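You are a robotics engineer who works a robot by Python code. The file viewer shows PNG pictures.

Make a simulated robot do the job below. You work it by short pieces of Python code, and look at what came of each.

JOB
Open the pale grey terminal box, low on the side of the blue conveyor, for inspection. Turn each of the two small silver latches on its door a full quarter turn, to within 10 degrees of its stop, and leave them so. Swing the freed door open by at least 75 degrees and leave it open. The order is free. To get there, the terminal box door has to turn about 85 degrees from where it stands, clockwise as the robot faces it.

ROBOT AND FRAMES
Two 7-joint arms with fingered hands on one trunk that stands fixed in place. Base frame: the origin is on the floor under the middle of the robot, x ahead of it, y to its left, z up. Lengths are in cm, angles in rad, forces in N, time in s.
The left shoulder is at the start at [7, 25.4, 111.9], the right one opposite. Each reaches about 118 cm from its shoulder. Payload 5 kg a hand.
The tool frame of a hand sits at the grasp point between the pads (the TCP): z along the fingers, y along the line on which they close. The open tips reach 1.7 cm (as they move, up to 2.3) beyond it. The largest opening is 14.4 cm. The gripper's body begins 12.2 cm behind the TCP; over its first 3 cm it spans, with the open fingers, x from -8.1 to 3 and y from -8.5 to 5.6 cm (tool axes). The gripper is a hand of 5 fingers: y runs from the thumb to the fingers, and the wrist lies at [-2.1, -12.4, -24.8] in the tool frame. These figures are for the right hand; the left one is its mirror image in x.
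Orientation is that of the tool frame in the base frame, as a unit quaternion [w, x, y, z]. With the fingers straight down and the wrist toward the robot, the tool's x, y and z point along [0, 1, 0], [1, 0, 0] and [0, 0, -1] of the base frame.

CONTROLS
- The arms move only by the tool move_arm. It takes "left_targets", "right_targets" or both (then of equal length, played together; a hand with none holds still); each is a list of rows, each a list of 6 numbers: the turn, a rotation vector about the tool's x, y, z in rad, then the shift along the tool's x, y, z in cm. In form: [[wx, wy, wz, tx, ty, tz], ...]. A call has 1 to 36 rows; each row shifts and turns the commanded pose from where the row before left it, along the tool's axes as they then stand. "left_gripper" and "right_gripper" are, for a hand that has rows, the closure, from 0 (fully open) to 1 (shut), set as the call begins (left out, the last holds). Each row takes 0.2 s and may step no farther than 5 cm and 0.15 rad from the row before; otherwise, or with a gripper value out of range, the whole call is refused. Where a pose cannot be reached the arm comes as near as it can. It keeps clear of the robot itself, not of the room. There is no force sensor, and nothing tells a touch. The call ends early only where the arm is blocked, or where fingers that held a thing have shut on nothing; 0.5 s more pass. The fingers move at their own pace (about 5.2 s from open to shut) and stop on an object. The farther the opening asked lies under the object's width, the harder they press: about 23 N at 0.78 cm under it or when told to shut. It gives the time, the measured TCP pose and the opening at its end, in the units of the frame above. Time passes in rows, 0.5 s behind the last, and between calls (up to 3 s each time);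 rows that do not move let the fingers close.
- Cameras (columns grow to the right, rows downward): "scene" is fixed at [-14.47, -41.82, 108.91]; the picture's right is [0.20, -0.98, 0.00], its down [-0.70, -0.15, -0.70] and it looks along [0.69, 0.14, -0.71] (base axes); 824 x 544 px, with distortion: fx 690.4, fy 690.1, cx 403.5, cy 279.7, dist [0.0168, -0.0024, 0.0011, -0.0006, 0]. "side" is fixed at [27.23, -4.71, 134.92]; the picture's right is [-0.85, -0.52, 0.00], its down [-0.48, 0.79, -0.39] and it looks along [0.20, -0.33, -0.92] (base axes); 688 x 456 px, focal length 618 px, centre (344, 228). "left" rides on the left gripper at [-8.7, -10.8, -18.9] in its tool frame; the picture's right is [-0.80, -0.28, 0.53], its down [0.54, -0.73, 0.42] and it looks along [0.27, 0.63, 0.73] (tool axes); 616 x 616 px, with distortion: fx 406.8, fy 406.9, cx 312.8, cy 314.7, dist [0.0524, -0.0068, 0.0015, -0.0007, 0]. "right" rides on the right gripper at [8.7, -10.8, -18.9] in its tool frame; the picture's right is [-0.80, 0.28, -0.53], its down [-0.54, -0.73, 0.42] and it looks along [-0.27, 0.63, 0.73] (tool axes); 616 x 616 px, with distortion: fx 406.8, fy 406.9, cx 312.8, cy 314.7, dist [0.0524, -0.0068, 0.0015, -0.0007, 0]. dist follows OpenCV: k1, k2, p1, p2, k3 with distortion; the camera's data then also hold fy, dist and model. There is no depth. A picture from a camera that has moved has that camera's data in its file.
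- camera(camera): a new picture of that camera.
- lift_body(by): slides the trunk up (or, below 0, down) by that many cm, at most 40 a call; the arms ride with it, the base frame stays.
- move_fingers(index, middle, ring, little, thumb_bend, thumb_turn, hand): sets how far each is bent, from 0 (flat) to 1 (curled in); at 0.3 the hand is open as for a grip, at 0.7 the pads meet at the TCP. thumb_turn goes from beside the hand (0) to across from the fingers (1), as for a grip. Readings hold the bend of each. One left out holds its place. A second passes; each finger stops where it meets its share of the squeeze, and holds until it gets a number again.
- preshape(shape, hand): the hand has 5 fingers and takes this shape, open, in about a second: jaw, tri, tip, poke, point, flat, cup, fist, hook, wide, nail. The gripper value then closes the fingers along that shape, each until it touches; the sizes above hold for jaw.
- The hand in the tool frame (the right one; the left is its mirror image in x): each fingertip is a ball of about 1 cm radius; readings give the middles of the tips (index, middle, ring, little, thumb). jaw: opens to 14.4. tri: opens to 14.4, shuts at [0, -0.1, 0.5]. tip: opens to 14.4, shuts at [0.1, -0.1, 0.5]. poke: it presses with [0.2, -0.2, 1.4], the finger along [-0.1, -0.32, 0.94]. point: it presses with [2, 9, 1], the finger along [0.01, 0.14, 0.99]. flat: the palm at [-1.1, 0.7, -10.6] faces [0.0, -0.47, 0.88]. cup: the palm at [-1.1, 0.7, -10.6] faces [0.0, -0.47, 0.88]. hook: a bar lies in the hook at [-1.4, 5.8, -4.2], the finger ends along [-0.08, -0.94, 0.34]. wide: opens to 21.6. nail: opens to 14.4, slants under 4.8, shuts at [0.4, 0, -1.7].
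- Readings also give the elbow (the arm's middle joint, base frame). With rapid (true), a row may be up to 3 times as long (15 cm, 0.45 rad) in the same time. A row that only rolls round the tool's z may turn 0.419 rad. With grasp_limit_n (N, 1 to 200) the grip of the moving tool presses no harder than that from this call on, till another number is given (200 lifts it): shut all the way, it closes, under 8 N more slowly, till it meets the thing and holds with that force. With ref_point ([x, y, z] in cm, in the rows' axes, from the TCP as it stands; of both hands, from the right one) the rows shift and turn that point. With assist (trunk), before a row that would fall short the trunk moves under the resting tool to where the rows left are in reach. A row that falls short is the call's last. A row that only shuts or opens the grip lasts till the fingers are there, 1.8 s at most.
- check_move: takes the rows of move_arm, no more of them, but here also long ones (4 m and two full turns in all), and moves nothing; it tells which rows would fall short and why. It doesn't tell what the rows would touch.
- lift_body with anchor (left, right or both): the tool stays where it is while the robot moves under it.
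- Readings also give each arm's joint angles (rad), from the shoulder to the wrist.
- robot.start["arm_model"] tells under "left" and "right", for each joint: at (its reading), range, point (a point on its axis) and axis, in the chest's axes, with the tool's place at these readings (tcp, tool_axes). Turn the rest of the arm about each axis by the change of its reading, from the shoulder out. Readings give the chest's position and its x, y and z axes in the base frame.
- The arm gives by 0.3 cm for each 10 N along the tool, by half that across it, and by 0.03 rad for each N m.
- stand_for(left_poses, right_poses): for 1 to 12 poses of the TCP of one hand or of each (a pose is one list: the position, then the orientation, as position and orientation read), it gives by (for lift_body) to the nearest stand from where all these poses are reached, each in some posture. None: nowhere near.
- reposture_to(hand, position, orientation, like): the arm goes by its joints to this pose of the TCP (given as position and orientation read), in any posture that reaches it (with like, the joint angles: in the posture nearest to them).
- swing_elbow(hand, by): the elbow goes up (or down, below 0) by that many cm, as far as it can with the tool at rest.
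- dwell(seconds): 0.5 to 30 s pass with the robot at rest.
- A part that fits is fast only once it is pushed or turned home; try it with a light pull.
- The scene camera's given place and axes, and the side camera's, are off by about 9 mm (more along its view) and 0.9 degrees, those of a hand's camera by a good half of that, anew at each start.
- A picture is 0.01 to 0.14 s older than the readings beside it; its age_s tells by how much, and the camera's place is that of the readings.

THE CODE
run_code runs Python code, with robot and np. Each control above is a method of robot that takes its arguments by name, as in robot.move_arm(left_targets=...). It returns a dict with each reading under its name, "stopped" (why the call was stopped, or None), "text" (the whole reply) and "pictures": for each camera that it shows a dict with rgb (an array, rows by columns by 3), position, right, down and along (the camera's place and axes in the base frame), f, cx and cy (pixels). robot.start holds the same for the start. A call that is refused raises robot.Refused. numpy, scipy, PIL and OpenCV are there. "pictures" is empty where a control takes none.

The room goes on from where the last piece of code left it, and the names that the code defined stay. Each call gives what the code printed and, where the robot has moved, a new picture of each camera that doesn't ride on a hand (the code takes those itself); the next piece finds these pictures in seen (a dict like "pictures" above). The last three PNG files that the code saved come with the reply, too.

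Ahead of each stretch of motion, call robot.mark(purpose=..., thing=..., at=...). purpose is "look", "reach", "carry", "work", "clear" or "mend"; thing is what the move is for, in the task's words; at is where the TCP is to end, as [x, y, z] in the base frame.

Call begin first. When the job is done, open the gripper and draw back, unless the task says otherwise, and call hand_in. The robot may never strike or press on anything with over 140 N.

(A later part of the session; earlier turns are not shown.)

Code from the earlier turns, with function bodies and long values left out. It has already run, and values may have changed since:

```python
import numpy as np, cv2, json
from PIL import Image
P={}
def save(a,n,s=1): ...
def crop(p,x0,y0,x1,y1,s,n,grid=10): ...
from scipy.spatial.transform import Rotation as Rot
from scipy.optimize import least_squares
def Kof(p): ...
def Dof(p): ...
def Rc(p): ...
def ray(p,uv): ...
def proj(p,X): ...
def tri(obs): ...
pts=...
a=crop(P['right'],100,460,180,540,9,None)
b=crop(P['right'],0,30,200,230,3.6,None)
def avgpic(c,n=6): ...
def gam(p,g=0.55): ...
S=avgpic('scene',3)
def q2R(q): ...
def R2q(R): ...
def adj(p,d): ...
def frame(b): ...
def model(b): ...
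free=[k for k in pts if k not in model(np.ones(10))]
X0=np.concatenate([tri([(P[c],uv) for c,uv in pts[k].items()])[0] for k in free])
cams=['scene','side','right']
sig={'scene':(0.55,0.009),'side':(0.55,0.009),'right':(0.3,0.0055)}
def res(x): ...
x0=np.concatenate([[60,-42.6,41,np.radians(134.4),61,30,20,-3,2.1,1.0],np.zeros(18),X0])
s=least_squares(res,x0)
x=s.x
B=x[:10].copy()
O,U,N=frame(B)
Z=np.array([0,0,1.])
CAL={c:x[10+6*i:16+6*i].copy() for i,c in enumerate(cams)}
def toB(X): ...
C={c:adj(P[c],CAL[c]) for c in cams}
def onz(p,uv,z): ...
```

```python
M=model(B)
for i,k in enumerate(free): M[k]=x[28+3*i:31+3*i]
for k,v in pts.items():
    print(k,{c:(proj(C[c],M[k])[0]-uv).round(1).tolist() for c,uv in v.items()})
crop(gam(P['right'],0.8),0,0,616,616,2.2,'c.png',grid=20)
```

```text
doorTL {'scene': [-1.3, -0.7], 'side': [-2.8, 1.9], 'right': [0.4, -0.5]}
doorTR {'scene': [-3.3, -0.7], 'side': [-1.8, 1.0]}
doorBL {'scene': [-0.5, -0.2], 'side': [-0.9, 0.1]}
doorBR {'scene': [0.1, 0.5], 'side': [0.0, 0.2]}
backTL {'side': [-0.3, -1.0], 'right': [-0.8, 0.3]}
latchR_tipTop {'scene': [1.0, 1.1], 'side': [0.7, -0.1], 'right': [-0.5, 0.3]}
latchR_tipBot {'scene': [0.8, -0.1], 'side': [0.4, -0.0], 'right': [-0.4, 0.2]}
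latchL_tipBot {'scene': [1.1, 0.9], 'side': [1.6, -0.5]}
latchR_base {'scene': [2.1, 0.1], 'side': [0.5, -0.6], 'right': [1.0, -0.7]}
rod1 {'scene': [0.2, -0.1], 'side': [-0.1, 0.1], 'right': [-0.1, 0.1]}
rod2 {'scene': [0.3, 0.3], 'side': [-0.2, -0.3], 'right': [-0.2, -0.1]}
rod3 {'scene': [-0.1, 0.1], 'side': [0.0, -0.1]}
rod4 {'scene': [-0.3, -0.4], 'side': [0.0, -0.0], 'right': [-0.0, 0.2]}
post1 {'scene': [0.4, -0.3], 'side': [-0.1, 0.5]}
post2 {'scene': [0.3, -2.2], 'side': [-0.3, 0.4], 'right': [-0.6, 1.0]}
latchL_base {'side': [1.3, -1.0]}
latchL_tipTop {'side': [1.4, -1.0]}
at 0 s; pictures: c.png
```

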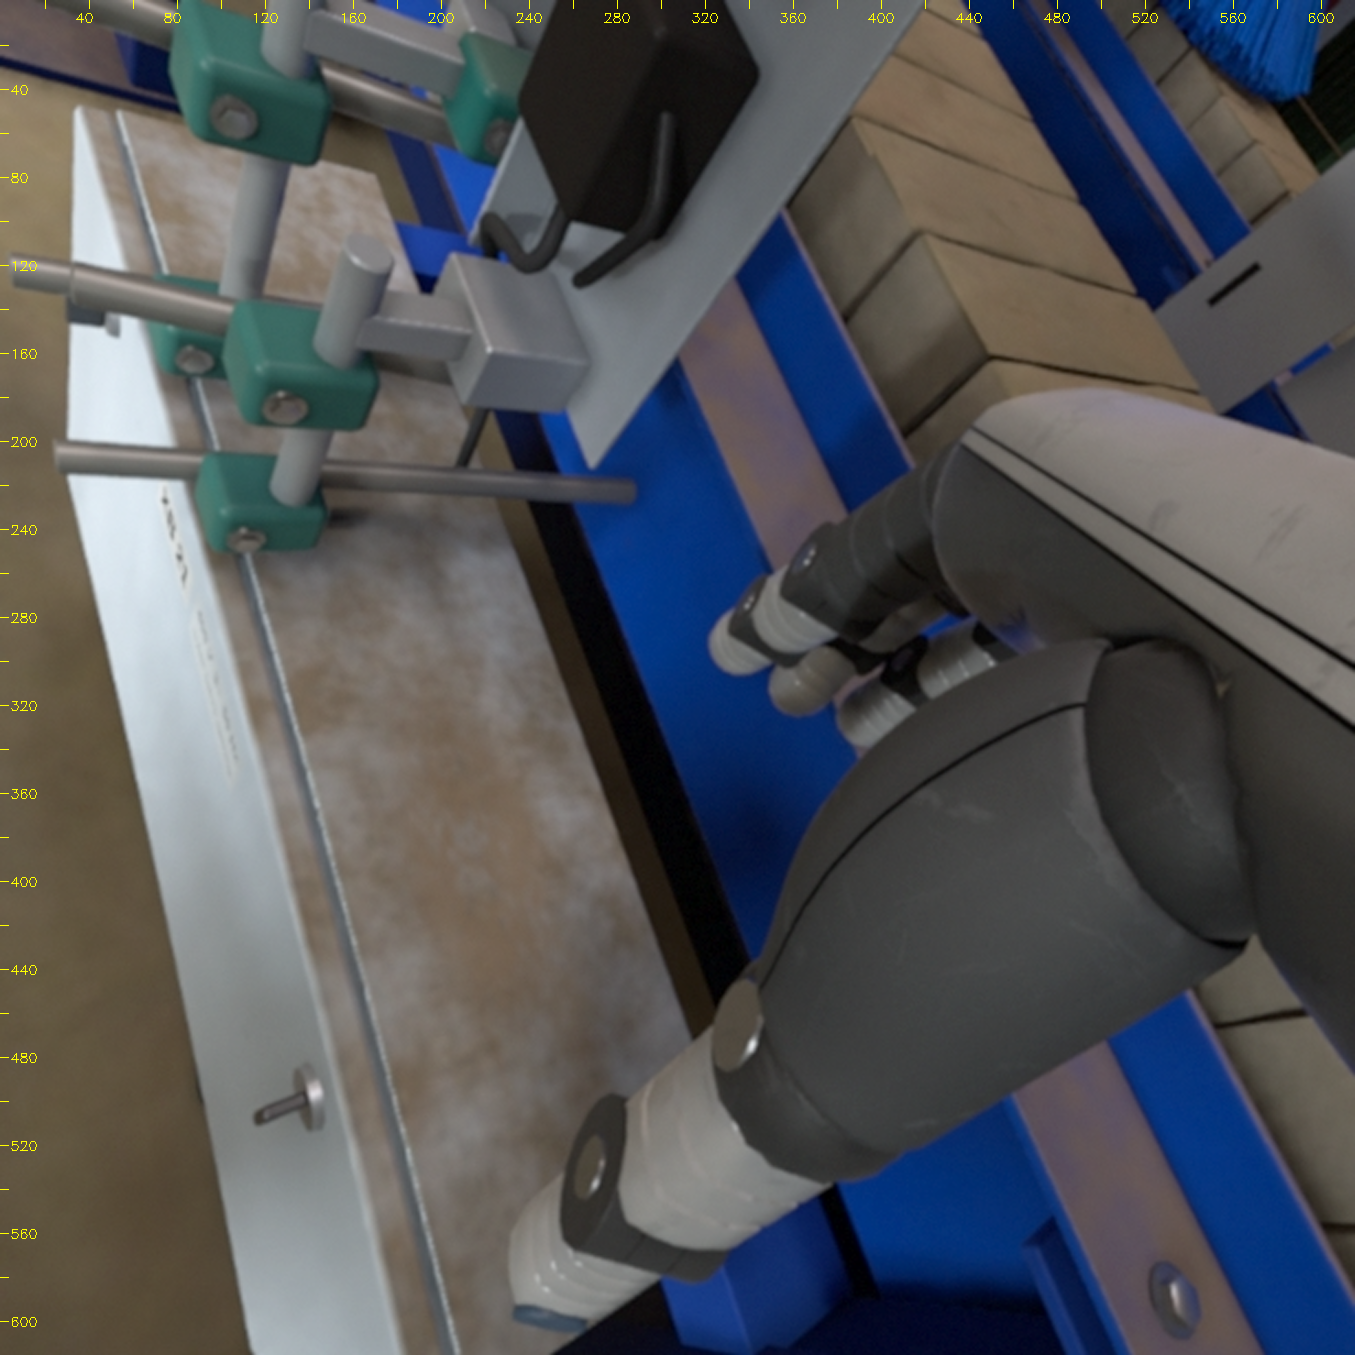

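```python
st=robot.start
def tips(st,h):
    return np.array(st[h+'_position'])+np.array(st[h+'_fingertips'])@q2R(st[h+'_orientation']).T
def model(b):
    O,u,n=frame(b);Z=np.array([0,0,1.]);W,H,lu,lz,ln,lh,lu2,D,e=b[4:13]
    f=lambda a,c,d:O+a*u+c*n+d*Z
    return {'doorTL':f(-W/2,0,0),'doorTR':f(W/2,0,0),'doorBL':f(-W/2,0,-H),'doorBR':f(W/2,0,-H),
     'latchR_tipTop':f(lu,ln,lz+lh),'latchR_tipBot':f(lu,ln,lz-lh),'latchL_tipTop':f(lu2,ln,lz+lh),'latchL_tipBot':f(lu2,ln,lz-lh),
     'latchR_base':f(lu,0.4,lz),'latchL_base':f(lu2,0.4,lz),'backTL':f(-W/2-e,-D,e),'backTR':f(W/2+e,-D,e),'backBR':f(W/2+e,-D,-H-e)}
pts['backTR']={'scene':(765.5,337.7)};pts['backBR']={'scene':(695,462)}
free=[k for k in pts if k not in model(np.ones(13))]
X0=np.concatenate([tri([(P[c],uv) for c,uv in pts[k].items()])[0] for k in free])
nb=13
def res(x):
    b=x[:nb];M=model(b);r=[]
    C={c:adj(P[c],x[nb+6*i:nb+6+6*i]) for i,c in enumerate(cams)}
    for i,c in enumerate(cams):
        d=x[nb+6*i:nb+6+6*i]; r+=list(d[:3]/sig[c][0])+list(d[3:]/sig[c][1])
    for i,k in enumerate(free): M[k]=x[nb+18+3*i:nb+21+3*i]
    for k,v in pts.items():
        for c,uv in v.items(): r+=list((proj(C[c],M[k])[0]-uv)/(1.2 if k in free else 0.6))
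    return np.array(r)
x0=np.concatenate([[60,-42.6,41,np.radians(134.4),61,30,20,-3,2.1,1.0,-20,15,0.2],np.zeros(18),X0])
s=least_squares(res,x0);x=s.x;print(s.cost,x[:nb],np.degrees(x[3]));print(np.sqrt(np.diag(np.linalg.inv(s.jac.T@s.jac)))[:nb])
print(x[nb:nb+18].reshape(3,6)*[1,1,1,57,57,57])
B=x[:nb].copy();O,U,N=frame(B)
CAL={c:x[nb+6*i:nb+6+6*i].copy() for i,c in enumerate(cams)}
C={c:adj(P[c],CAL[c]) for c in cams}
M=model(B)
for i,k in enumerate(free): M[k]=x[nb+18+3*i:nb+21+3*i]
for k,v in pts.items():
    print(k,M[k],toB(M[k]),{c:(proj(C[c],M[k])[0]-uv).round(1).tolist() for c,uv in v.items()})
T=tips(st,'right')
ims=[]
for c,(x0_,y0_,x1_,y1_) in {'scene':(620,130,760,270),'side':(335,0,475,140)}.items():
    im=crop(P[c],x0_,y0_,x1_,y1_,5,None)
    for cam,col in((P[c],(255,0,0)),(C[c],(0,255,0))):
        for X in T:
            uv=proj(cam,X)[0];rr=cam['f']/np.linalg.norm(X-cam['position'])
            cv2.circle(im,(int((uv[0]-x0_+.5)*5),int((uv[1]-y0_+.5)*5)),int(rr*5),col,1)
    ims.append(im)
Image.fromarray(np.hstack(ims)).save('a.png')
im=crop(P['right'],200,260,420,616,3,None)
for cam,col in((P['right'],(255,0,0)),(C['right'],(0,255,0))):
    for X in T:
        uv=proj(cam,X)[0];rr=cam['f']/np.linalg.norm(X-cam['position'])
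        cv2.circle(im,(int((uv[0]-200+.5)*3),int((uv[1]-260+.5)*3)),int(rr*3),col,1)
Image.fromarray(im).save('b.png')
```

```text
20.30022559813269 [ 58.63 -43.24  42.75   2.36  59.56  29.74  18.55  -3.23   1.93   0.97 -20.08  14.64   0.18] 134.95684240268207
[0.37 0.31 0.5  0.   0.45 0.29 0.15 0.09 0.04 0.06 0.16 0.13 0.04]
[[-0.23 -0.15 -0.82  0.11  0.17  0.7 ]
 [ 0.43 -0.13  0.63  0.55  0.27  0.16]
 [-0.06 -0.19  0.13  0.17 -0.54  0.09]]
doorTL [ 79.71 -22.19  42.75] [-29.78  -0.    42.75] {'scene': [0.1, -0.4], 'side': [0.7, 0.6], 'right': [0.3, -1.1]}
doorTR [ 37.56 -64.28  42.75] [29.78  0.   42.75] {'scene': [-1.1, -0.2], 'side': [0.6, -0.0]}
doorBL [ 79.71 -22.19  13.01] [-29.78  -0.    13.01] {'scene': [-0.4, 0.2], 'side': [0.1, -0.0]}
doorBR [ 37.56 -64.28  13.01] [29.78  0.   13.01] {'scene': [0.1, -0.6], 'side': [-0.4, -0.2]}
backTL [ 90.18 -32.42  42.93] [-29.96 -14.64  42.93] {'side': [-0.3, -0.1], 'right': [-0.6, 1.2]}
latchR_tipTop [ 44.15 -54.98  40.49] [18.55  1.93 40.49] {'scene': [0.2, 0.5], 'side': [0.1, -0.0], 'right': [0.0, 0.3]}
latchR_tipBot [ 44.15 -54.98  38.55] [18.55  1.93 38.55] {'scene': [-0.2, -0.5], 'side': [-0.4, 0.3], 'right': [0.1, -0.0]}
latchL_tipBot [ 71.48 -27.69  38.55] [-20.08   1.93  38.55] {'scene': [-0.2, 0.4], 'side': [0.1, 0.1]}
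latchR_base [ 45.23 -56.06  39.52] [18.55  0.4  39.52] {'scene': [0.5, -0.0], 'side': [-0.1, 0.2], 'right': [0.2, -0.4]}
rod1 [ 67.14 -28.5   44.8 ] [-16.44   4.42  44.8 ] {'scene': [0.3, 0.3], 'side': [0.0, 0.2], 'right': [0.0, -0.2]}
rod2 [ 60.56 -35.01  44.89] [-7.18  4.45 44.89] {'scene': [0.2, 0.4], 'side': [-0.1, -0.3], 'right': [-0.1, -0.2]}
rod3 [ 67.62 -28.49  56.89] [-16.78   4.08  56.89] {'scene': [-0.2, 0.1], 'side': [0.0, -0.3]}
rod4 [ 61.17 -35.03  53.41] [-7.59  4.02 53.41] {'scene': [-0.1, 0.1], 'side': [-0.0, -0.2], 'right': [-0.0, 0.0]}
post1 [ 70.19 -35.72  62.93] [-13.49  -2.85  62.93] {'scene': [-0.0, 0.0], 'side': [0.0, -0.0]}
post2 [ 63.57 -42.2   59.7 ] [-4.22 -2.76 59.7 ] {'scene': [0.2, -1.2], 'side': [-0.3, -0.0], 'right': [-0.4, 0.6]}
latchL_base [ 72.56 -28.77  39.52] [-20.08   0.4   39.52] {'side': [-0.2, 0.0]}
latchL_tipTop [ 71.48 -27.69  40.49] [-20.08   1.93  40.49] {'side': [-0.1, -0.6]}
backTR [ 47.77 -74.76  42.93] [ 29.96 -14.64  42.93] {'scene': [0.8, 0.3]}
backBR [ 47.77 -74.76  12.83] [ 29.96 -14.64  12.83] {'scene': [0.1, 0.5]}
at 0 s; pictures: a.png, b.png
```

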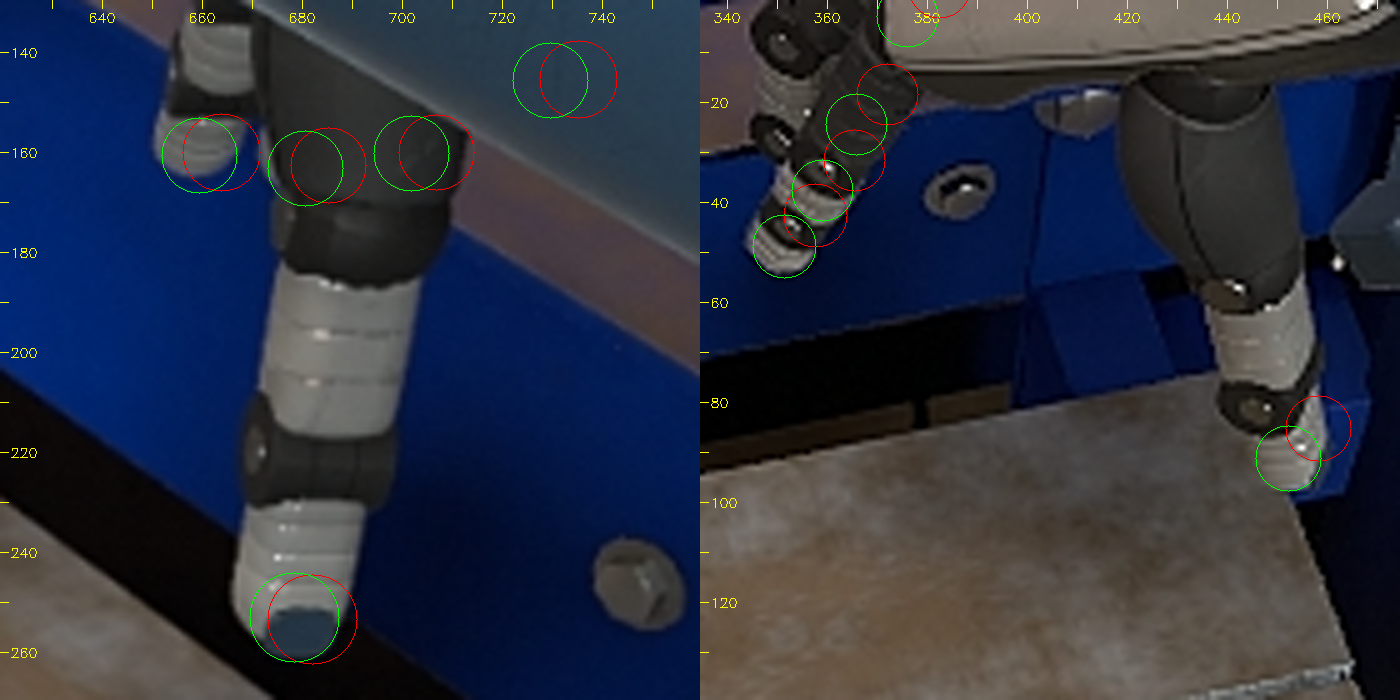

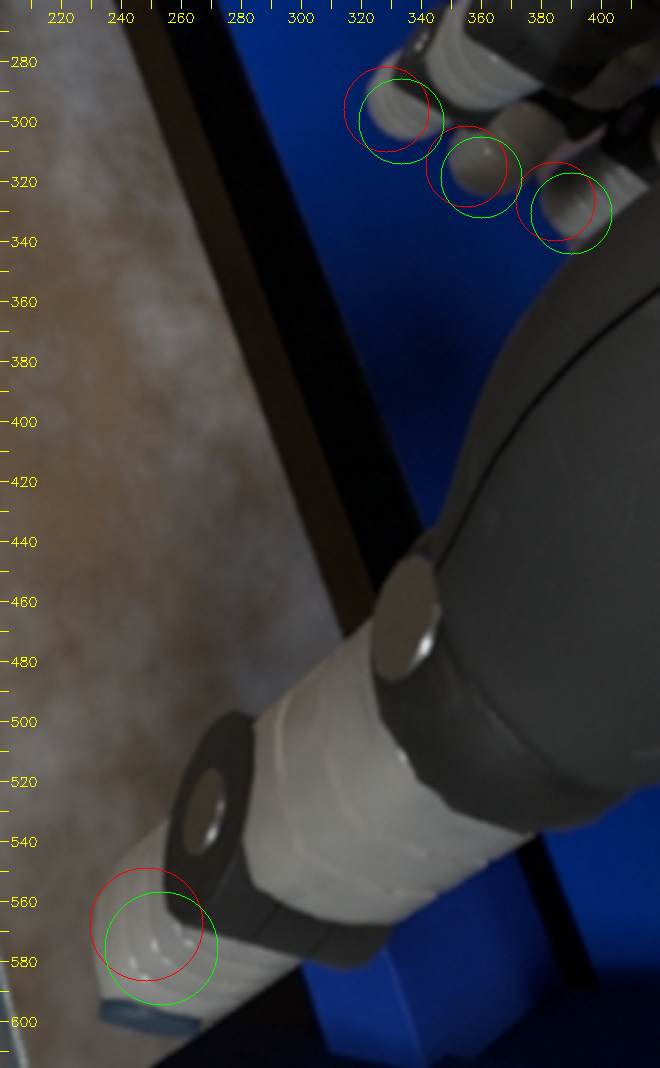

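```python
AM=robot.start['arm_model']
def fk(h,q,chest=None,cax=None,allp=False):
    m=AM[h];R=np.eye(3);t=np.zeros(3);ps=[];ax=[]
    for i in range(7):
        p=np.array(m['point'][i]);a=np.array(m['axis'][i]);a=a/np.linalg.norm(a)
        ps.append(R@p+t);ax.append(R@a)
        Ri=Rot.from_rotvec(a*(q[i]-m['at'][i])).as_matrix()
        t=t+R@(p-Ri@p);R=R@Ri
    Tm=np.array(m['tool_axes']).T
    pos=R@np.array(m['tcp'])+t;Rt=R@Tm
    if chest is None: chest=np.array(robot.start['chest position'])
    Cx=np.array(robot.start['chest axes']).T
    if allp: return Cx@pos+chest,Cx@Rt,np.array(ps)@Cx.T+chest,np.array(ax)@Cx.T
    return Cx@pos+chest,Cx@Rt
for h in('left','right'):
    p,R,ps,ax=fk(h,st[h+'_joint angles'],allp=True);print(p,st[h+'_position'],(ps[5]-p)@R,(ps[6]-p)@R,ax[6]@R)
def ik(h,pos,R,q0,cz,it=60,wmid=0.0):
    q=np.array(q0,float);rg=np.array(AM[h]['range']);ch=np.array([0.35,-0.32,cz])
    for _ in range(it):
        p,Rt,ps,ax=fk(h,q,ch,allp=True)
        e=np.concatenate([(pos-p)/30,Rot.from_matrix(R@Rt.T).as_rotvec()])
        J=np.vstack([np.cross(ax,p-ps).T/30,ax.T])
        Ji=J.T@np.linalg.inv(J@J.T+1e-3*np.eye(6))
        dq=Ji@e
        if wmid: 
            z=(q-rg.mean(1))/(rg[:,1]-rg[:,0])*2
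            dq+=(np.eye(7)-Ji@J)@(-wmid*z**3)
        q=np.clip(q+dq*min(1,0.3/max(1e-9,abs(dq).max())),rg[:,0],rg[:,1])
        if np.linalg.norm(e)<1e-4 and not wmid: break
    p,Rt,ps,ax=fk(h,q,ch,allp=True)
    err=np.linalg.norm(pos-p)+30*np.linalg.norm(Rot.from_matrix(R@Rt.T).as_rotvec())
    return q,err,ps,min((q-rg[:,0]).min(),(rg[:,1]-q).min())
def fB(u,n,z): return O*[1,1,0]+u*U+n*N+z*Z
RA=np.array([Z,U,-N]).T
Rz=lambda d:Rot.from_rotvec([0,0,np.radians(d)]).as_matrix()
Rx=lambda d:Rot.from_rotvec([np.radians(d),0,0]).as_matrix()
Ry=lambda d:Rot.from_rotvec([0,np.radians(d),0]).as_matrix()
LL=fB(-20.08,2.0,39.5);LR=fB(18.55,2.0,39.5)
rng=np.random.default_rng(0)
def best(h,pos,R,cz,n=10):
    rg=np.array(AM[h]['range']);out=[]
    for i in range(n):
        q,e,ps,mg=ik(h,pos,R,rng.uniform(rg[:,0],rg[:,1])*0.7 if i else st[h+'_joint angles'],cz,wmid=0.3)
        if e<0.3 and not any(abs(q-o[0]).max()<0.5 for o in out): out.append((q,mg,ps[3]))
    return out
for h,nm,L in(('left','LL',LL),('right','LL',LL),('right','LR',LR),('left','LR',LR)):
    for roll in(-90,0,90,180):
        for o in best(h,L,RA@Rz(roll),93,6): print(h,nm,roll,o[0],round(o[1],2),o[2])
```

```text
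[80.78 -4.29 76.71] [81.29, -4.5, 76.29] [  2.13 -12.43 -24.82] [  2.14  -9.12 -20.42] [ 0.  -0.6 -0.8]
[ 49.03 -58.91  61.53] [49.43, -59.04, 61.07] [ -2.12 -12.43 -24.83] [ -2.13  -9.12 -20.44] [-0.   0.6  0.8]
left LL -90 [ 0.47 -0.19 -0.94  0.54  0.29  1.22  0.04] 0.22 [29.28 13.92 53.42]
left LL 0 [ 0.58  0.13 -1.09  1.1  -0.65  0.63 -0.41] 0.53 [33.78 28.26 54.69]
left LL 90 [ 0.06 -0.39 -0.38  1.47  0.08 -0.84  2.6 ] 0.01 [12.86  6.17 50.63]
left LL 90 [ 0.96  0.15 -1.74  1.47  0.09 -0.7  -1.94] 0.55 [44.94 28.8  65.79]
left LL 180 [ 0.22 -0.19 -0.9   1.09  1.43  0.78  0.28] 0.21 [19.07 13.72 49.24]
right LL -90 [ 0.12 -0.02 -0.32  1.06  0.81  1.47 -0.97] 0.38 [ 15.69 -23.24  46.99]
right LL -90 [ 0.26  0.21 -0.82  1.06 -1.85 -1.72  2.03] 0.29 [ 21.27 -32.4   48.92]
right LL 0 [ 0.29 -0.29 -0.08  1.    1.33  1.66  0.25] 0.11 [ 22.89 -11.65  51.11]
right LL 90 [ 0.4   0.39 -0.91  1.67 -0.38 -1.67 -1.56] 0.34 [ 26.08 -40.48  52.97]
right LL 180 [ 0.1   0.53 -0.79  1.71 -1.26 -0.91  0.21] 0.8 [ 13.58 -46.8   51.82]
right LR -90 [-0.47  0.12  0.16  1.53  0.69  1.26 -0.55] 0.52 [-10.94 -31.36  50.04]
right LR -90 [-0.4   0.59 -0.41  1.53 -1.9  -1.69  2.29] 0.32 [ -5.75 -50.31  55.34]
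right LR 0 [-0.36 -0.06  0.12  1.77  1.52  1.31  0.17] 0.35 [ -6.32 -23.21  48.06]
right LR 0 [-0.36  0.23 -0.14  1.77 -1.4  -1.61 -2.95] 0.05 [ -5.81 -35.57  49.02]
right LR 90 [-0.02  1.2  -0.99  2.19 -0.3  -1.51 -1.05] 0.32 [  8.34 -67.96  73.36]
right LR 90 [-0.59  0.33  0.07  2.19  2.64  1.08  1.13] 0.22 [-14.95 -40.64  54.41]
right LR 180 [-0.68  0.06  0.43  1.95 -0.52  0.34 -0.76] 0.46 [-20.01 -29.45  54.8 ]
right LR 180 [-0.64 -0.02  0.5   1.95  2.38 -0.39  2.58] 0.38 [-18.75 -26.16  53.74]
right LR 180 [-0.35  1.24 -0.9   1.95 -1.44 -1.31  0.86] 0.57 [  2.75 -68.7   75.46]
left LR 0 [ 0.68 -0.22 -1.83  1.13 -1.86 -0.37  1.08] 0.18 [34.54 11.68 57.68]
left LR 0 [ 0.42 -0.21 -1.45  1.13  0.07  0.18 -1.25] 0.2 [25.8  12.39 52.1 ]
left LR 0 [ 0.3  -0.23 -1.28  1.13 -0.73  0.22 -0.63] 0.17 [21.29 11.43 50.6 ]
left LR 90 [ 0.48 -0.39 -1.64  1.19 -0.29 -1.   -2.05] 0.01 [25.99  4.3  55.71]
at 0 s; pictures: none, as the robot has not moved
```

```python
from scipy.spatial.transform import Slerp
def rows_of(p0,R0,poses):
    rows=[]
    for p,R in poses:
        rows.append([*Rot.from_matrix(R0.T@R).as_rotvec(),*(R0.T@(p-p0))]);p0,R0=p,R
    return [[float(v) for v in r] for r in rows]
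def pose(st,h): return np.array(st[h+'_position'],float),q2R(st[h+'_orientation'])
HN,HZ=-0.7,13.0
def door(th,p,R):
    D=Rot.from_rotvec(U*np.radians(th)).as_matrix();h=fB(0,HN,HZ)
    return h+D@(p-h),D@R
print(toB(door(30,LR,RA)[0]))
def sim(h,q,poses,cz,wmid=0.05,show=1):
    for i,(p,R) in enumerate(poses):
        q,e,ps,mg=ik(h,p,R,q,cz,it=8,wmid=wmid)
        if show and (i%show==show-1): print(i,toB(p),q,round(e,2),round(mg,2),'elb',ps[3],'wr',ps[5])
    return q
cz=93
print('right');qR=sim('right',[-0.36,0.1,0.0,1.77,1.52,1.31,0.17],[(LR+N*8,RA),(LR,RA)]+[(LR,RA@Rz(a)) for a in range(10,101,10)]+[door(t,LR,RA@Rz(90)) for t in range(0,36,5)],cz)
print('left');qL=sim('left',[0.58,0.13,-1.09,1.1,-0.65,0.63,-0.41],[(LL+N*8,RA),(LL,RA)]+[(LL,RA@Rz(a)) for a in range(10,101,10)],cz)
Redge=np.array([U,N,-Z]).T
E0=fB(-22,-0.7,40.5)
qL=sim('left',qL,[(LL+N*15,RA@Rz(90))]+[door(t,E0,Redge) for t in [25,25]+list(range(25,96,10))],cz)
up=Z*19
for h,L in(('right',LR),('left',LL)):
    poses=[(L+N*9+up,RA),(L+up,RA),(L+up,RA@Rz(50)),(L+up,RA@Rz(100))]
    if h=='right': poses+=[(door(t,L,RA@Rz(90))[0]+up,door(t,L,RA@Rz(90))[1]) for t in(0,10,20,30)]
    r=robot.check_move(**{h+'_targets':rows_of(*pose(st,h),poses)});print({k:v for k,v in r.items()})
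```

```text
[18.55 14.89 34.6 ]
right
0 [18.55 10.   39.5 ] [-0.48 -0.05 -0.01  1.84  1.49  1.44  0.22] 0.0 0.35 elb [-11.76 -23.1   50.03] wr [ 29.69 -22.91  37.37]
1 [18.55  2.   39.5 ] [-0.37 -0.    0.07  1.77  1.56  1.37  0.17] 0.0 0.4 elb [ -6.55 -25.58  48.08] wr [ 35.34 -28.57  37.37]
2 [18.55  2.   39.5 ] [-0.37 -0.03  0.09  1.82  1.65  1.32  0.24] 0.0 0.37 elb [ -6.81 -24.32  48.17] wr [ 35.47 -28.45  39.56]
3 [18.55  2.   39.5 ] [-0.38 -0.05  0.11  1.88  1.76  1.27  0.29] 0.0 0.35 elb [ -7.2  -23.4   48.32] wr [ 35.33 -28.59  41.75]
4 [18.55  2.   39.5 ] [-0.39 -0.06  0.13  1.94  1.88  1.23  0.35] 0.0 0.34 elb [ -7.74 -22.86  48.52] wr [ 34.92 -29.    43.87]
5 [18.55  2.   39.5 ] [-0.41 -0.07  0.15  2.    2.    1.19  0.4 ] 0.0 0.33 elb [ -8.44 -22.73  48.76] wr [ 34.25 -29.66  45.86]
6 [18.55  2.   39.5 ] [-0.43 -0.06  0.16  2.05  2.14  1.15  0.46] 0.0 0.34 elb [ -9.31 -23.05  49.06] wr [ 33.35 -30.56  47.65]
7 [18.55  2.   39.5 ] [-0.45 -0.05  0.18  2.1   2.28  1.11  0.53] 0.0 0.36 elb [-10.39 -23.88  49.43] wr [ 32.25 -31.66  49.2 ]
8 [18.55  2.   39.5 ] [-0.48 -0.02  0.19  2.14  2.42  1.07  0.62] 0.0 0.37 elb [-11.69 -25.24  49.94] wr [ 30.97 -32.94  50.45]
9 [18.55  2.   39.5 ] [-0.52  0.02  0.21  2.17  2.55  1.02  0.72] 0.0 0.31 elb [-13.18 -27.16  50.65] wr [ 29.56 -34.35  51.37]
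10 [18.55  2.   39.5 ] [-0.56  0.07  0.22  2.19  2.68  0.95  0.84] 0.0 0.18 elb [-14.84 -29.62  51.66] wr [ 28.05 -35.85  51.93]
11 [18.55  2.   39.5 ] [-0.6   0.14  0.22  2.21  2.78  0.87  0.99] 0.0 0.08 elb [-16.56 -32.52  53.02] wr [ 26.5  -37.4   52.11]
12 [18.55  2.   39.5 ] [-0.57  0.17  0.16  2.19  2.66  1.    0.95] 0.0 0.2 elb [-15.24 -33.72  52.5 ] wr [ 28.05 -35.85  51.93]
13 [18.55  4.3  39.16] [-0.62  0.12  0.12  2.17  2.48  0.9   1.07] 0.0 0.34 elb [-17.39 -31.58  53.36] wr [ 25.73 -33.53  49.38]
14 [18.55  6.56 38.63] [-0.66  0.07  0.1   2.13  2.26  0.8   1.22] 0.0 0.38 elb [-19.05 -29.05  54.1 ] wr [ 23.57 -31.37  46.56]
15 [18.55  8.77 37.9 ] [-0.69  0.01  0.08  2.08  2.01  0.72  1.4 ] 0.0 0.41 elb [-20.16 -26.29  54.7 ] wr [ 21.59 -29.39  43.48]
16 [18.55 10.9  36.98] [-0.7  -0.03  0.07  2.    1.74  0.68  1.64] 0.0 0.38 elb [-20.75 -24.44  55.12] wr [ 19.82 -27.61  40.17]
17 [18.55 12.95 35.88] [-0.71 -0.01  0.02  1.92  1.49  0.74  1.88] 0.0 0.39 elb [-20.9  -24.98  55.22] wr [ 18.25 -26.04  36.65]
18 [18.55 14.89 34.6 ] [-0.7   0.04 -0.05  1.82  1.34  0.87  2.06] 0.0 0.44 elb [-20.4  -27.06  54.89] wr [ 16.9  -24.69  32.95]
19 [18.55 16.71 33.16] [-0.66  0.08 -0.12  1.7   1.24  1.02  2.19] 0.0 0.49 elb [-19.17 -28.92  54.16] wr [ 15.79 -23.58  29.1 ]
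left
0 [-20.08  10.    39.5 ] [ 0.49  0.29 -1.1   1.35 -0.66  0.57 -0.39] 0.0 0.69 elb [29.65 35.86 53.36] wr [57.03  4.37 41.64]
1 [-20.08   2.    39.5 ] [ 0.58  0.13 -1.09  1.1  -0.65  0.63 -0.41] 0.0 0.53 elb [33.79 28.26 54.7 ] wr [62.68 -1.29 41.64]
2 [-20.08   2.    39.5 ] [ 0.62  0.17 -1.17  1.17 -0.74  0.52 -0.4 ] 0.0 0.57 elb [35.23 29.92 55.91] wr [62.29 -1.69 43.76]
3 [-20.08   2.    39.5 ] [ 0.69  0.2  -1.28  1.24 -0.85  0.39 -0.36] 0.0 0.6 elb [37.22 31.41 57.74] wr [61.63 -2.34 45.76]
4 [-20.08   2.    39.5 ] [ 0.79  0.23 -1.45  1.29 -0.96  0.25 -0.27] 0.0 0.63 elb [40.17 32.57 60.76] wr [60.75 -3.22 47.56]
5 [-20.08   2.    39.5 ] [ 0.98  0.23 -1.73  1.35 -1.03  0.04 -0.11] 0.0 0.63 elb [45.07 32.51 66.71] wr [59.66 -4.31 49.12]
6 [-20.08   2.    39.5 ] [ 1.23  0.14 -2.1   1.39 -0.86 -0.21 -0.08] 0.0 0.46 elb [50.38 28.66 75.73] wr [58.39 -5.58 50.39]
7 [-20.08   2.    39.5 ] [ 1.36  0.03 -2.3   1.42 -0.6  -0.36 -0.27] 0.0 0.27 elb [52.22 24.28 80.97] wr [56.98 -6.98 51.32]
8 [-20.08   2.    39.5 ] [ 1.42 -0.04 -2.38  1.45 -0.36 -0.47 -0.5 ] 0.01 0.18 elb [52.63 21.02 83.53] wr [55.48 -8.48 51.9 ]
9 [-20.08   2.    39.5 ] [ 1.44 -0.09 -2.41  1.46 -0.17 -0.57 -0.76] 0.01 0.15 elb [52.55 18.89 84.36] wr [ 53.93 -10.03  52.1 ]
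10 [-20.08   2.    39.5 ] [ 1.42 -0.11 -2.4   1.47 -0.03 -0.68 -1.02] 0.01 0.17 elb [52.26 17.91 83.69] wr [ 52.38 -11.58  51.92]
11 [-20.08   2.    39.5 ] [ 1.38 -0.11 -2.36  1.46  0.05 -0.8  -1.28] 0.01 0.21 elb [51.81 17.76 81.81] wr [ 50.88 -13.08  51.36]
0 [-20.08  17.    39.5 ] [ 1.29  0.21 -2.28  1.85 -0.17 -0.9  -1.25] 0.01 0.28 elb [50.86 32.3  78.19] wr [41.78 -0.97 51.92]
1 [-22.    10.92  37.92] [ 1.64 -0.18 -2.31  1.33  2.05 -0.91 -2.68] 7.29 0.22 elb [52.5  14.38 93.93] wr [ 62.49 -17.93  66.82]
2 [-22.    10.92  37.92] [ 1.49 -0.21 -2.16  1.11  1.88 -1.21 -2.69] 0.02 0.19 elb [51.76 12.76 87.57] wr [ 65.52 -22.02  65.67]
3 [-22.    10.92  37.92] [ 1.42 -0.17 -2.04  1.11  1.74 -1.3  -2.67] 0.01 0.23 elb [51.74 14.44 84.63] wr [ 65.52 -22.02  65.67]
4 [-22.    15.07  35.53] [ 1.39 -0.   -2.03  1.42  1.47 -1.12 -2.45] 0.01 0.4 elb [52.64 22.14 83.14] wr [ 59.17 -15.67  62.98]
5 [-22.    18.75  32.45] [ 1.33  0.12 -2.07  1.61  1.15 -0.98 -2.24] 0.0 0.5 elb [51.98 27.87 80.29] wr [53.25 -9.74 58.78]
6 [-22.    21.83  28.77] [ 1.22  0.22 -2.09  1.71  0.77 -0.9  -2.05] 0.0 0.48 elb [49.75 32.74 75.42] wr [47.93 -4.42 53.19]
7 [-22.    24.22  24.62] [ 1.05  0.32 -2.06  1.71  0.37 -0.83 -1.92] 0.0 0.5 elb [45.35 37.13 68.87] wr [43.39  0.14 46.37]
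8 [-22.    25.86  20.12] [ 0.84  0.39 -1.97  1.62 -0.02 -0.72 -1.81] 0.0 0.59 elb [39.   40.12 62.16] wr [39.74  3.78 38.54]
9 [-22.   26.7  15.4] [ 0.59  0.4  -1.8   1.43 -0.48 -0.55 -1.65] 0.0 0.77 elb [31.04 40.65 55.82] wr [37.12  6.41 29.94]
10 [-22.   26.7  10.6] [ 0.31  0.32 -1.44  1.14 -1.34 -0.32 -1.14] 0.0 0.72 elb [21.22 36.77 49.83] wr [35.59  7.95 20.81]
{'stopped': None, 'text': 'right hand would fall short: row 1, 2, 3, 4, 5, 6, 7, 8 (row 1: joint 7 at its end (1 is at the shoulder); short by 3.6 cm and 0.593 rad; another posture of the arm reaches the last pose; with assist the robot looks for a place from which the rows are in reach)\nright fingertips at the last pose, as now bent (base frame): [[37.4, -49.5, 47.0], [39.3, -47.9, 46.9], [40.6, -45.9, 46.6], [40.5, -42.6, 45.5], [32.1, -43.0, 61.1]]', 'right hand would fall short': 'row 1, 2, 3, 4, 5, 6, 7, 8 (row 1: joint 7 at its end (1 is at the shoulder); short by 3.6 cm and 0.593 rad; another posture of the arm reaches the last pose; with assist the robot looks for a place from which the rows are in reach)', 'right fingertips at the last pose, as now bent (base frame)': [[37.4, -49.5, 47.0], [39.3, -47.9, 46.9], [40.6, -45.9, 46.6], [40.5, -42.6, 45.5], [32.1, -43.0, 61.1]], 'pictures': {}}
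{'stopped': None, 'text': 'every row is in reach\nleft fingertips at the last pose, as now bent (base frame): [[73.3, -26.3, 50.8], [71.7, -28.1, 50.3], [69.7, -29.3, 49.8], [66.3, -29.0, 49.7], [70.5, -28.8, 66.8]]', 'every row is in reach': '', 'left fingertips at the last pose, as now bent (base frame)': [[73.3, -26.3, 50.8], [71.7, -28.1, 50.3], [69.7, -29.3, 49.8], [66.3, -29.0, 49.7], [70.5, -28.8, 66.8]], 'pictures': {}}
at 0 s; pictures: scene, side
```

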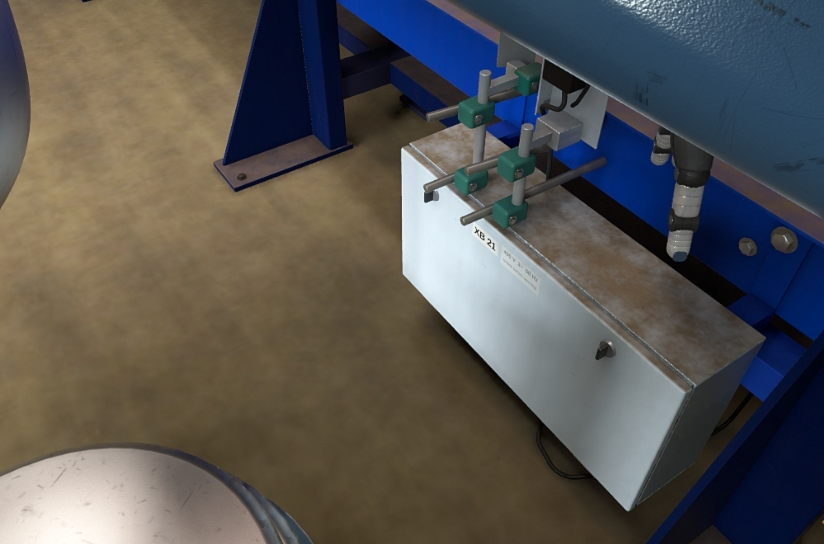

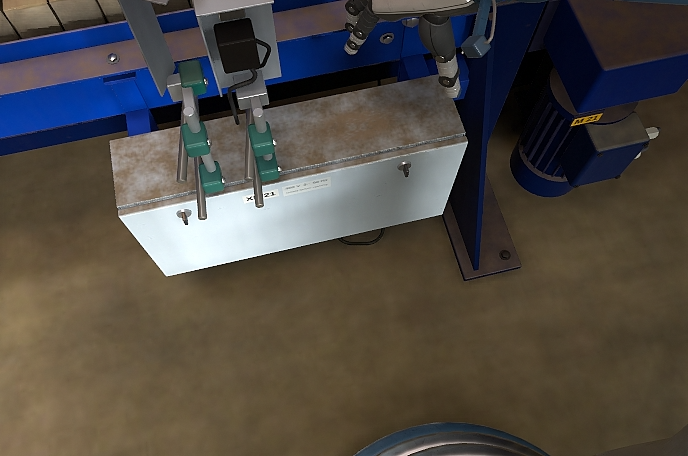

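```python
def handpts(h,p,R,gap=14):
    s=1 if h=='right' else -1;g=gap/2+1
    Q=np.array([[0.9,g,0.5],[-1.6,g,0.6],[-3.9,g,0],[-6.1,g,-2.5],[0,-g,0.3],[1,4.5,-9.5],[-7,3,-10],[2,-6,-10],[8.7,-10.8,-18.9],[-2.1,-12.4,-24.8]])*[s,1,1]
    return p+Q@R.T
def smooth(t): return t*t*(3-2*t)
def ease(n,k=3):
    w=np.array([min(1,(i+1)/(k+1),(n-i)/(k+1)) for i in range(n)]);return np.cumsum(w)/w.sum()
DZ=19
q0=np.array(st['right_joint angles'])
goalR=LR+N*9+Z*DZ
q1,e,ps,mg=ik('right',goalR,RA,[-0.5,0.25,-0.1,1.84,1.45,1.6,0.3],111.9);print(q1,e,ps[3])
n=30
p0,R0=pose(st,'right')
posesR=[]
for t in ease(n):
    q=q0+(q1-q0)*t;p,R=fk('right',q)
    pf,Rf=fk('right',q0)
    p=p+(p0-pf)*(1-t);R=Rot.from_rotvec(Rot.from_matrix(R0@Rf.T).as_rotvec()*(1-t)).as_matrix()@R
    posesR.append((p,R))
    H=np.array([toB(X) for X in handpts('right',p,R)])
    print(round(t,2),toB(p),'min u,n,z',H.min(0),'max u',H[:,0].max().round(1))
rw=np.array(rows_of(p0,R0,posesR));print(np.linalg.norm(rw[:,:3],axis=1).max(),np.linalg.norm(rw[:,:3],axis=1).sum())
ex=[(LR+up,RA),(LR+up,RA@Rz(100)),(LR+up,RA@Rz(90))]+[(door(t,LR,RA@Rz(90))[0]+up,door(t,LR,RA@Rz(90))[1]) for t in(10,22)]
print(robot.check_move(right_targets=rows_of(p0,R0,posesR+ex))['text'])
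# obstacles
for k,v in {'plate2 corner':{'scene':(597,149),'side':(280.5,76),'right':(269,212)},'plate1 corner':{'scene':(497,65),'side':(162,96)},'bolt':{'scene':(747,246),'side':(386.5,38)}}.items():
    X,e=tri([(C[c],uv) for c,uv in v.items()]);print(k,toB(X),e)
```

```text
[-0.49  0.09 -0.15  1.85  1.59  1.6   0.22] 8.365408896978343e-08 [-11.87 -29.15  69.09]
0.01 [17.26 -4.5  60.94] min u,n,z [ 10.95 -14.47  60.43] max u 28.1
0.03 [16.43 -4.14 60.72] min u,n,z [ 10.14 -14.13  60.04] max u 28.4
0.06 [15.19 -3.65 60.5 ] min u,n,z [  8.97 -13.66  59.43] max u 28.9
0.09 [13.59 -3.08 60.41] min u,n,z [  7.55 -13.12  58.82] max u 29.4
0.13 [12.09 -2.62 60.53] min u,n,z [  6.29 -12.66  58.43] max u 29.8
0.17 [10.7  -2.27 60.83] min u,n,z [  5.25 -12.29  58.26] max u 30.1
0.2 [ 9.47 -2.03 61.3 ] min u,n,z [  4.44 -12.    58.28] max u 30.3
0.24 [ 8.41 -1.88 61.89] min u,n,z [  3.89 -11.79  58.47] max u 30.3
0.28 [ 7.55 -1.83 62.57] min u,n,z [  3.61 -11.63  58.81] max u 30.2
0.31 [ 6.9  -1.86 63.32] min u,n,z [  3.61 -11.51  59.27] max u 30.1
0.35 [ 6.47 -1.95 64.08] min u,n,z [  3.89 -11.4   59.82] max u 29.7
0.39 [ 6.27 -2.08 64.84] min u,n,z [  4.45 -11.28  60.42] max u 29.3
0.43 [ 6.3  -2.22 65.54] min u,n,z [  5.27 -11.12  61.05] max u 28.7
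0.46 [ 6.54 -2.36 66.17] min u,n,z [  5.61 -10.9   61.67] max u 28.0
0.5 [ 6.99 -2.47 66.68] min u,n,z [  5.25 -10.65  62.26] max u 27.2
0.54 [ 7.63 -2.51 67.07] min u,n,z [  5.08 -10.43  62.78] max u 26.3
0.57 [ 8.43 -2.47 67.29] min u,n,z [  5.1  -10.06  63.2 ] max u 25.3
0.61 [ 9.36 -2.31 67.35] min u,n,z [ 5.28 -9.52 62.11] max u 24.1
0.65 [10.39 -2.01 67.22] min u,n,z [ 5.61 -8.78 61.08] max u 22.8
0.69 [11.49 -1.55 66.9 ] min u,n,z [ 6.06 -7.81 60.13] max u 22.5
0.72 [12.62 -0.91 66.4 ] min u,n,z [ 6.61 -6.6  59.28] max u 22.9
0.76 [13.75 -0.06 65.73] min u,n,z [ 7.21 -5.12 58.52] max u 23.3
0.8 [14.83  1.   64.89] min u,n,z [ 7.85 -3.48 57.88] max u 24.0
0.83 [15.84  2.29 63.91] min u,n,z [ 8.49 -1.56 56.81] max u 25.0
0.87 [16.73  3.82 62.81] min u,n,z [ 9.1   0.64 55.53] max u 25.7
0.91 [17.48  5.58 61.62] min u,n,z [ 9.64  3.1  54.28] max u 26.3
0.94 [18.05  7.58 60.38] min u,n,z [ 9.22  5.84 53.09] max u 26.6
0.97 [18.36  9.22 59.44] min u,n,z [ 7.7   8.05 52.26] max u 26.7
0.99 [18.5  10.39 58.81] min u,n,z [ 6.67  9.6  51.75] max u 26.6
1.0 [18.55 11.   58.5 ] min u,n,z [ 6.15 10.4  51.5 ] max u 26.6
0.10695096388162434 2.8326188545403537
every row is in reach
right fingertips at the last pose, as now bent (base frame): [[39.0, -51.0, 48.4], [40.8, -49.4, 48.3], [42.1, -47.4, 48.0], [41.9, -44.0, 47.3], [35.1, -45.9, 63.5]]
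plate2 corner [  0.47 -11.47  55.47] [0.18, 0.13, 0.19]
plate1 corner [-16.95  -7.82  60.97] [0.13, 0.13]
bolt [ 20.56 -20.46  48.25] [0.03, 0.03]
at 0 s; pictures: scene, side
```

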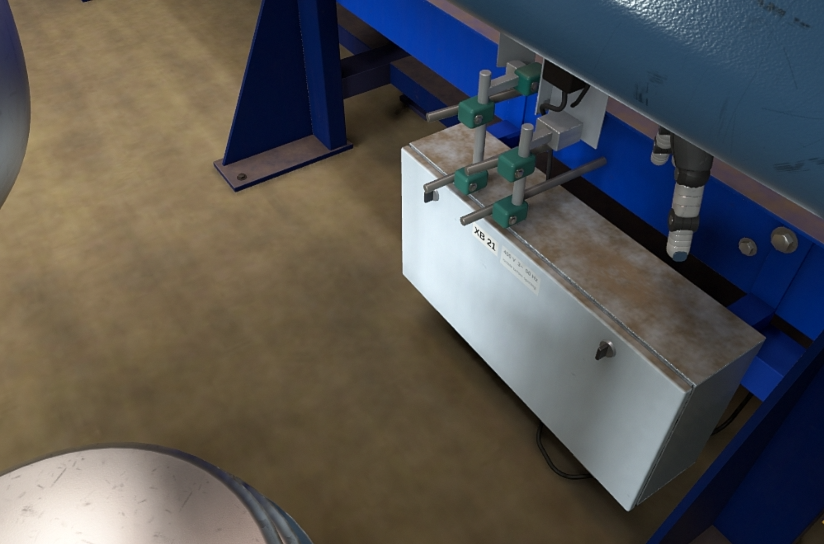

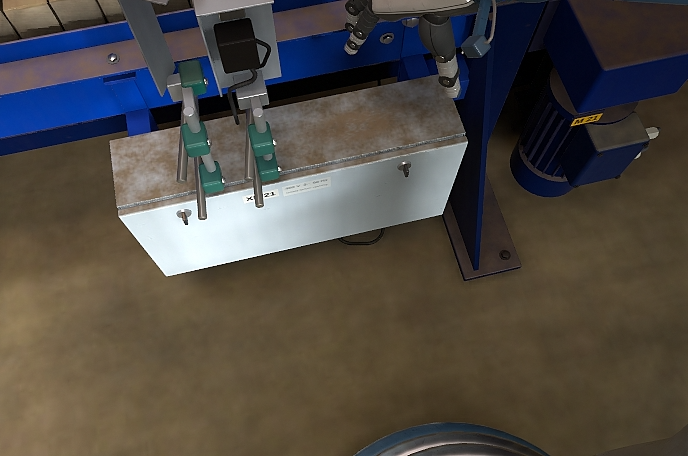

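```python
n=26;ts=ease(n)
pf,Rf=fk('right',q0);posesR=[]
for t in ts:
    _,R=fk('right',q0+(q1-q0)*t);R=Rot.from_rotvec(Rot.from_matrix(R0@Rf.T).as_rotvec()*(1-t)).as_matrix()@R
    u_,s_,v_=np.linalg.svd(R)
    posesR.append((p0+(goalR-p0)*t,u_@v_))
def line(p0,R0,p1,R1,ts):
    w=Rot.from_matrix(R0.T@R1).as_rotvec()
    return [(p0+(p1-p0)*t,R0@Rot.from_rotvec(w*t).as_matrix()) for t in ts]
pl,Rl=pose(st,'left');goalL=LL+N*9+Z*DZ
posesL=line(pl,Rl,goalL,RA,ts)
for h,ps_ in(('right',posesR),('left',posesL)):
    for p,R in ps_[::3]:
        H=np.array([toB(X) for X in handpts(h,p,R)]);print(h,toB(p),'min',H.min(0),'max',H.max(0))
    rw=np.array(rows_of(*pose(st,h),ps_));print(np.linalg.norm(rw[:,:3],axis=1).max())
    sim(h,st[h+'_joint angles'],ps_,111.9,wmid=0.01,show=3)
exL=[(LL+up,RA),(LL+up,RA@Rz(100)),(LL+up,RA@Rz(90)),(LL+up+N*15,RA@Rz(90)),(LL+up+N*15,RA@Rz(90))]
print(robot.check_move(right_targets=rows_of(p0,R0,posesR+ex),left_targets=rows_of(pl,Rl,posesL+exL))['text'])
```

```text
right [17.69 -4.51 61.04] min [ 11.38 -14.49  60.55] max [28.62  9.23 85.57]
right [17.77 -2.98 60.79] min [ 11.83 -13.01  58.98] max [34.44 10.75 81.71]
right [17.89 -0.93 60.46] min [ 13.34 -10.84  57.06] max [39.75 13.93 75.24]
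right [18.    1.11 60.12] min [15.78 -8.23 55.77] max [41.2  18.25 70.67]
right [18.11  3.16 59.78] min [16.37 -5.02 55.36] max [38.36 23.07 66.37]
right [18.23  5.2  59.45] min [13.78 -1.78 53.71] max [31.79 28.79 63.86]
right [18.34  7.25 59.11] min [11.78  2.22 51.92] max [27.86 33.73 63.04]
right [18.46  9.3  58.78] min [10.7   6.51 51.45] max [27.37 36.08 64.69]
right [18.54 10.83 58.53] min [ 6.81 10.   51.45] max [26.66 35.92 66.92]
0.1255446625036703
2 [17.74 -3.66 60.9 ] [-0.85  1.01  0.5   2.01  1.04 -0.6   0.21] 0.0 0.31 elb [ -8.59 -65.94  94.1 ] wr [ 33.39 -63.3   83.66]
5 [17.85 -1.61 60.57] [-0.91  0.85  0.5   1.95  1.63 -0.29 -0.3 ] 0.0 0.24 elb [-14.5  -61.76  91.41] wr [ 26.26 -65.18  77.07]
8 [17.96  0.43 60.23] [-0.69  0.39  0.6   1.88  1.99 -0.51 -0.79] 0.0 0.46 elb [-18.1  -44.82  77.3 ] wr [ 20.26 -63.17  68.94]
11 [18.08  2.48 59.9 ] [-0.54  0.02  0.74  1.82  2.17 -0.65 -1.  ] 0.0 0.42 elb [-14.8  -28.76  70.45] wr [ 16.43 -57.31  61.02]
14 [18.19  4.52 59.56] [-0.39 -0.28  0.88  1.78  2.32 -0.72 -1.14] 0.0 0.12 elb [ -8.46 -15.13  68.79] wr [ 15.43 -48.58  55.02]
17 [18.3   6.57 59.23] [-0.29 -0.4   0.94  1.79  2.59 -0.67 -1.36] 7.98 0.0 elb [-3.87 -9.71 69.03] wr [ 17.89 -43.99  53.86]
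20 [18.42  8.61 58.89] [-0.18 -0.4   0.98  1.86  2.86 -0.61 -1.71] 28.22 0.0 elb [ 0.93 -9.78 68.08] wr [ 23.04 -45.78  58.39]
23 [18.52 10.49 58.58] [ 0.18 -0.4   1.3   2.08  2.86 -0.66 -1.92] 64.66 0.0 elb [ 15.56 -10.2   68.39] wr [ 25.82 -52.16  72.03]
left [-43.15  11.4   76.1 ] min [-53.04   5.01  75.65] max [-29.03  21.93 100.69]
left [-40.87  11.36  74.36] min [-49.76   4.24  72.62] max [-24.44  25.06  96.61]
left [-37.83  11.31  72.04] min [-44.61   3.72  68.9 ] max [-20.24  29.28  90.44]
left [-34.78  11.25  69.72] min [-38.81   3.81  65.7 ] max [-18.36  33.14  83.86]
left [-31.74  11.2   67.4 ] min [-34.52   4.49  63.11] max [-18.66  36.19  79.25]
left [-28.7   11.15  65.07] min [-33.71   5.54  61.16] max [-20.75  38.07  76.15]
left [-25.66  11.1   62.75] min [-32.39   6.99  55.77] max [-18.09  38.57  72.62]
left [-22.62  11.04  60.43] min [-30.47   8.79  51.78] max [-14.82  37.63  68.79]
left [-20.33  11.    58.69] min [-32.3   10.24  49.94] max [-12.33  36.02  65.83]
0.11281036520392597
2 [-41.88  11.38  75.13] [ 0.84  0.17 -0.9   1.65  0.19 -1.54  0.78] 0.0 0.47 elb [43.  30.4 82.4] wr [65.33 -3.07 98.51]
5 [-38.84  11.32  72.81] [ 0.78  0.25 -1.05  1.77  0.04 -1.33  0.72] 0.0 0.65 elb [40.68 34.   80.54] wr [59.02 -3.38 92.58]
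8 [-35.8   11.27  70.49] [ 0.74  0.33 -1.18  1.83 -0.16 -1.09  0.66] 0.0 0.69 elb [38.34 37.25 79.21] wr [54.19 -2.51 86.09]
11 [-32.76  11.22  68.17] [ 0.69  0.38 -1.27  1.82 -0.4  -0.83  0.63] 0.0 0.69 elb [36.06 39.81 78.14] wr [51.13 -0.81 79.5 ]
14 [-29.71  11.17  65.85] [ 0.63  0.42 -1.31  1.76 -0.71 -0.54  0.65] 0.0 0.75 elb [33.57 41.25 76.76] wr [49.97  1.28 73.31]
17 [-26.67  11.11  63.53] [ 0.45  0.38 -1.13  1.66 -1.26 -0.14  0.79] 0.0 0.78 elb [27.8  39.86 72.51] wr [50.58  3.26 67.94]
20 [-23.63  11.06  61.21] [ 0.2   0.18 -0.71  1.54 -1.24  0.47  0.23] 0.0 0.58 elb [18.69 31.4  66.92] wr [52.67  4.68 63.76]
23 [-20.84  11.01  59.08] [ 0.25  0.16 -0.71  1.41 -1.19  0.72 -0.06] 0.0 0.56 elb [20.98 30.61 67.49] wr [55.47  5.13 61.14]
right hand would fall short: row 15, 16, 17, 18, 19, 20, 21, 22, 23, 24, 25, 26, 27, 28, 29, 30, 31 (row 15: the arm would meet the robot's body; short by 0.6 cm and 0.122 rad; another posture of the arm reaches the last pose; with assist the robot looks for a place from which the rows are in reach)
left fingertips at the last pose, as now bent (base frame): [[61.8, -16.7, 50.5], [60.1, -18.6, 50.4], [58.0, -19.8, 50.3], [54.6, -19.5, 50.6], [61.0, -17.2, 66.9]]
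right fingertips at the last pose, as now bent (base frame): [[39.0, -51.1, 48.4], [40.8, -49.4, 48.3], [42.1, -47.4, 48.0], [41.9, -44.1, 47.3], [35.1, -46.0, 63.5]]
at 0 s; pictures: scene, side
```

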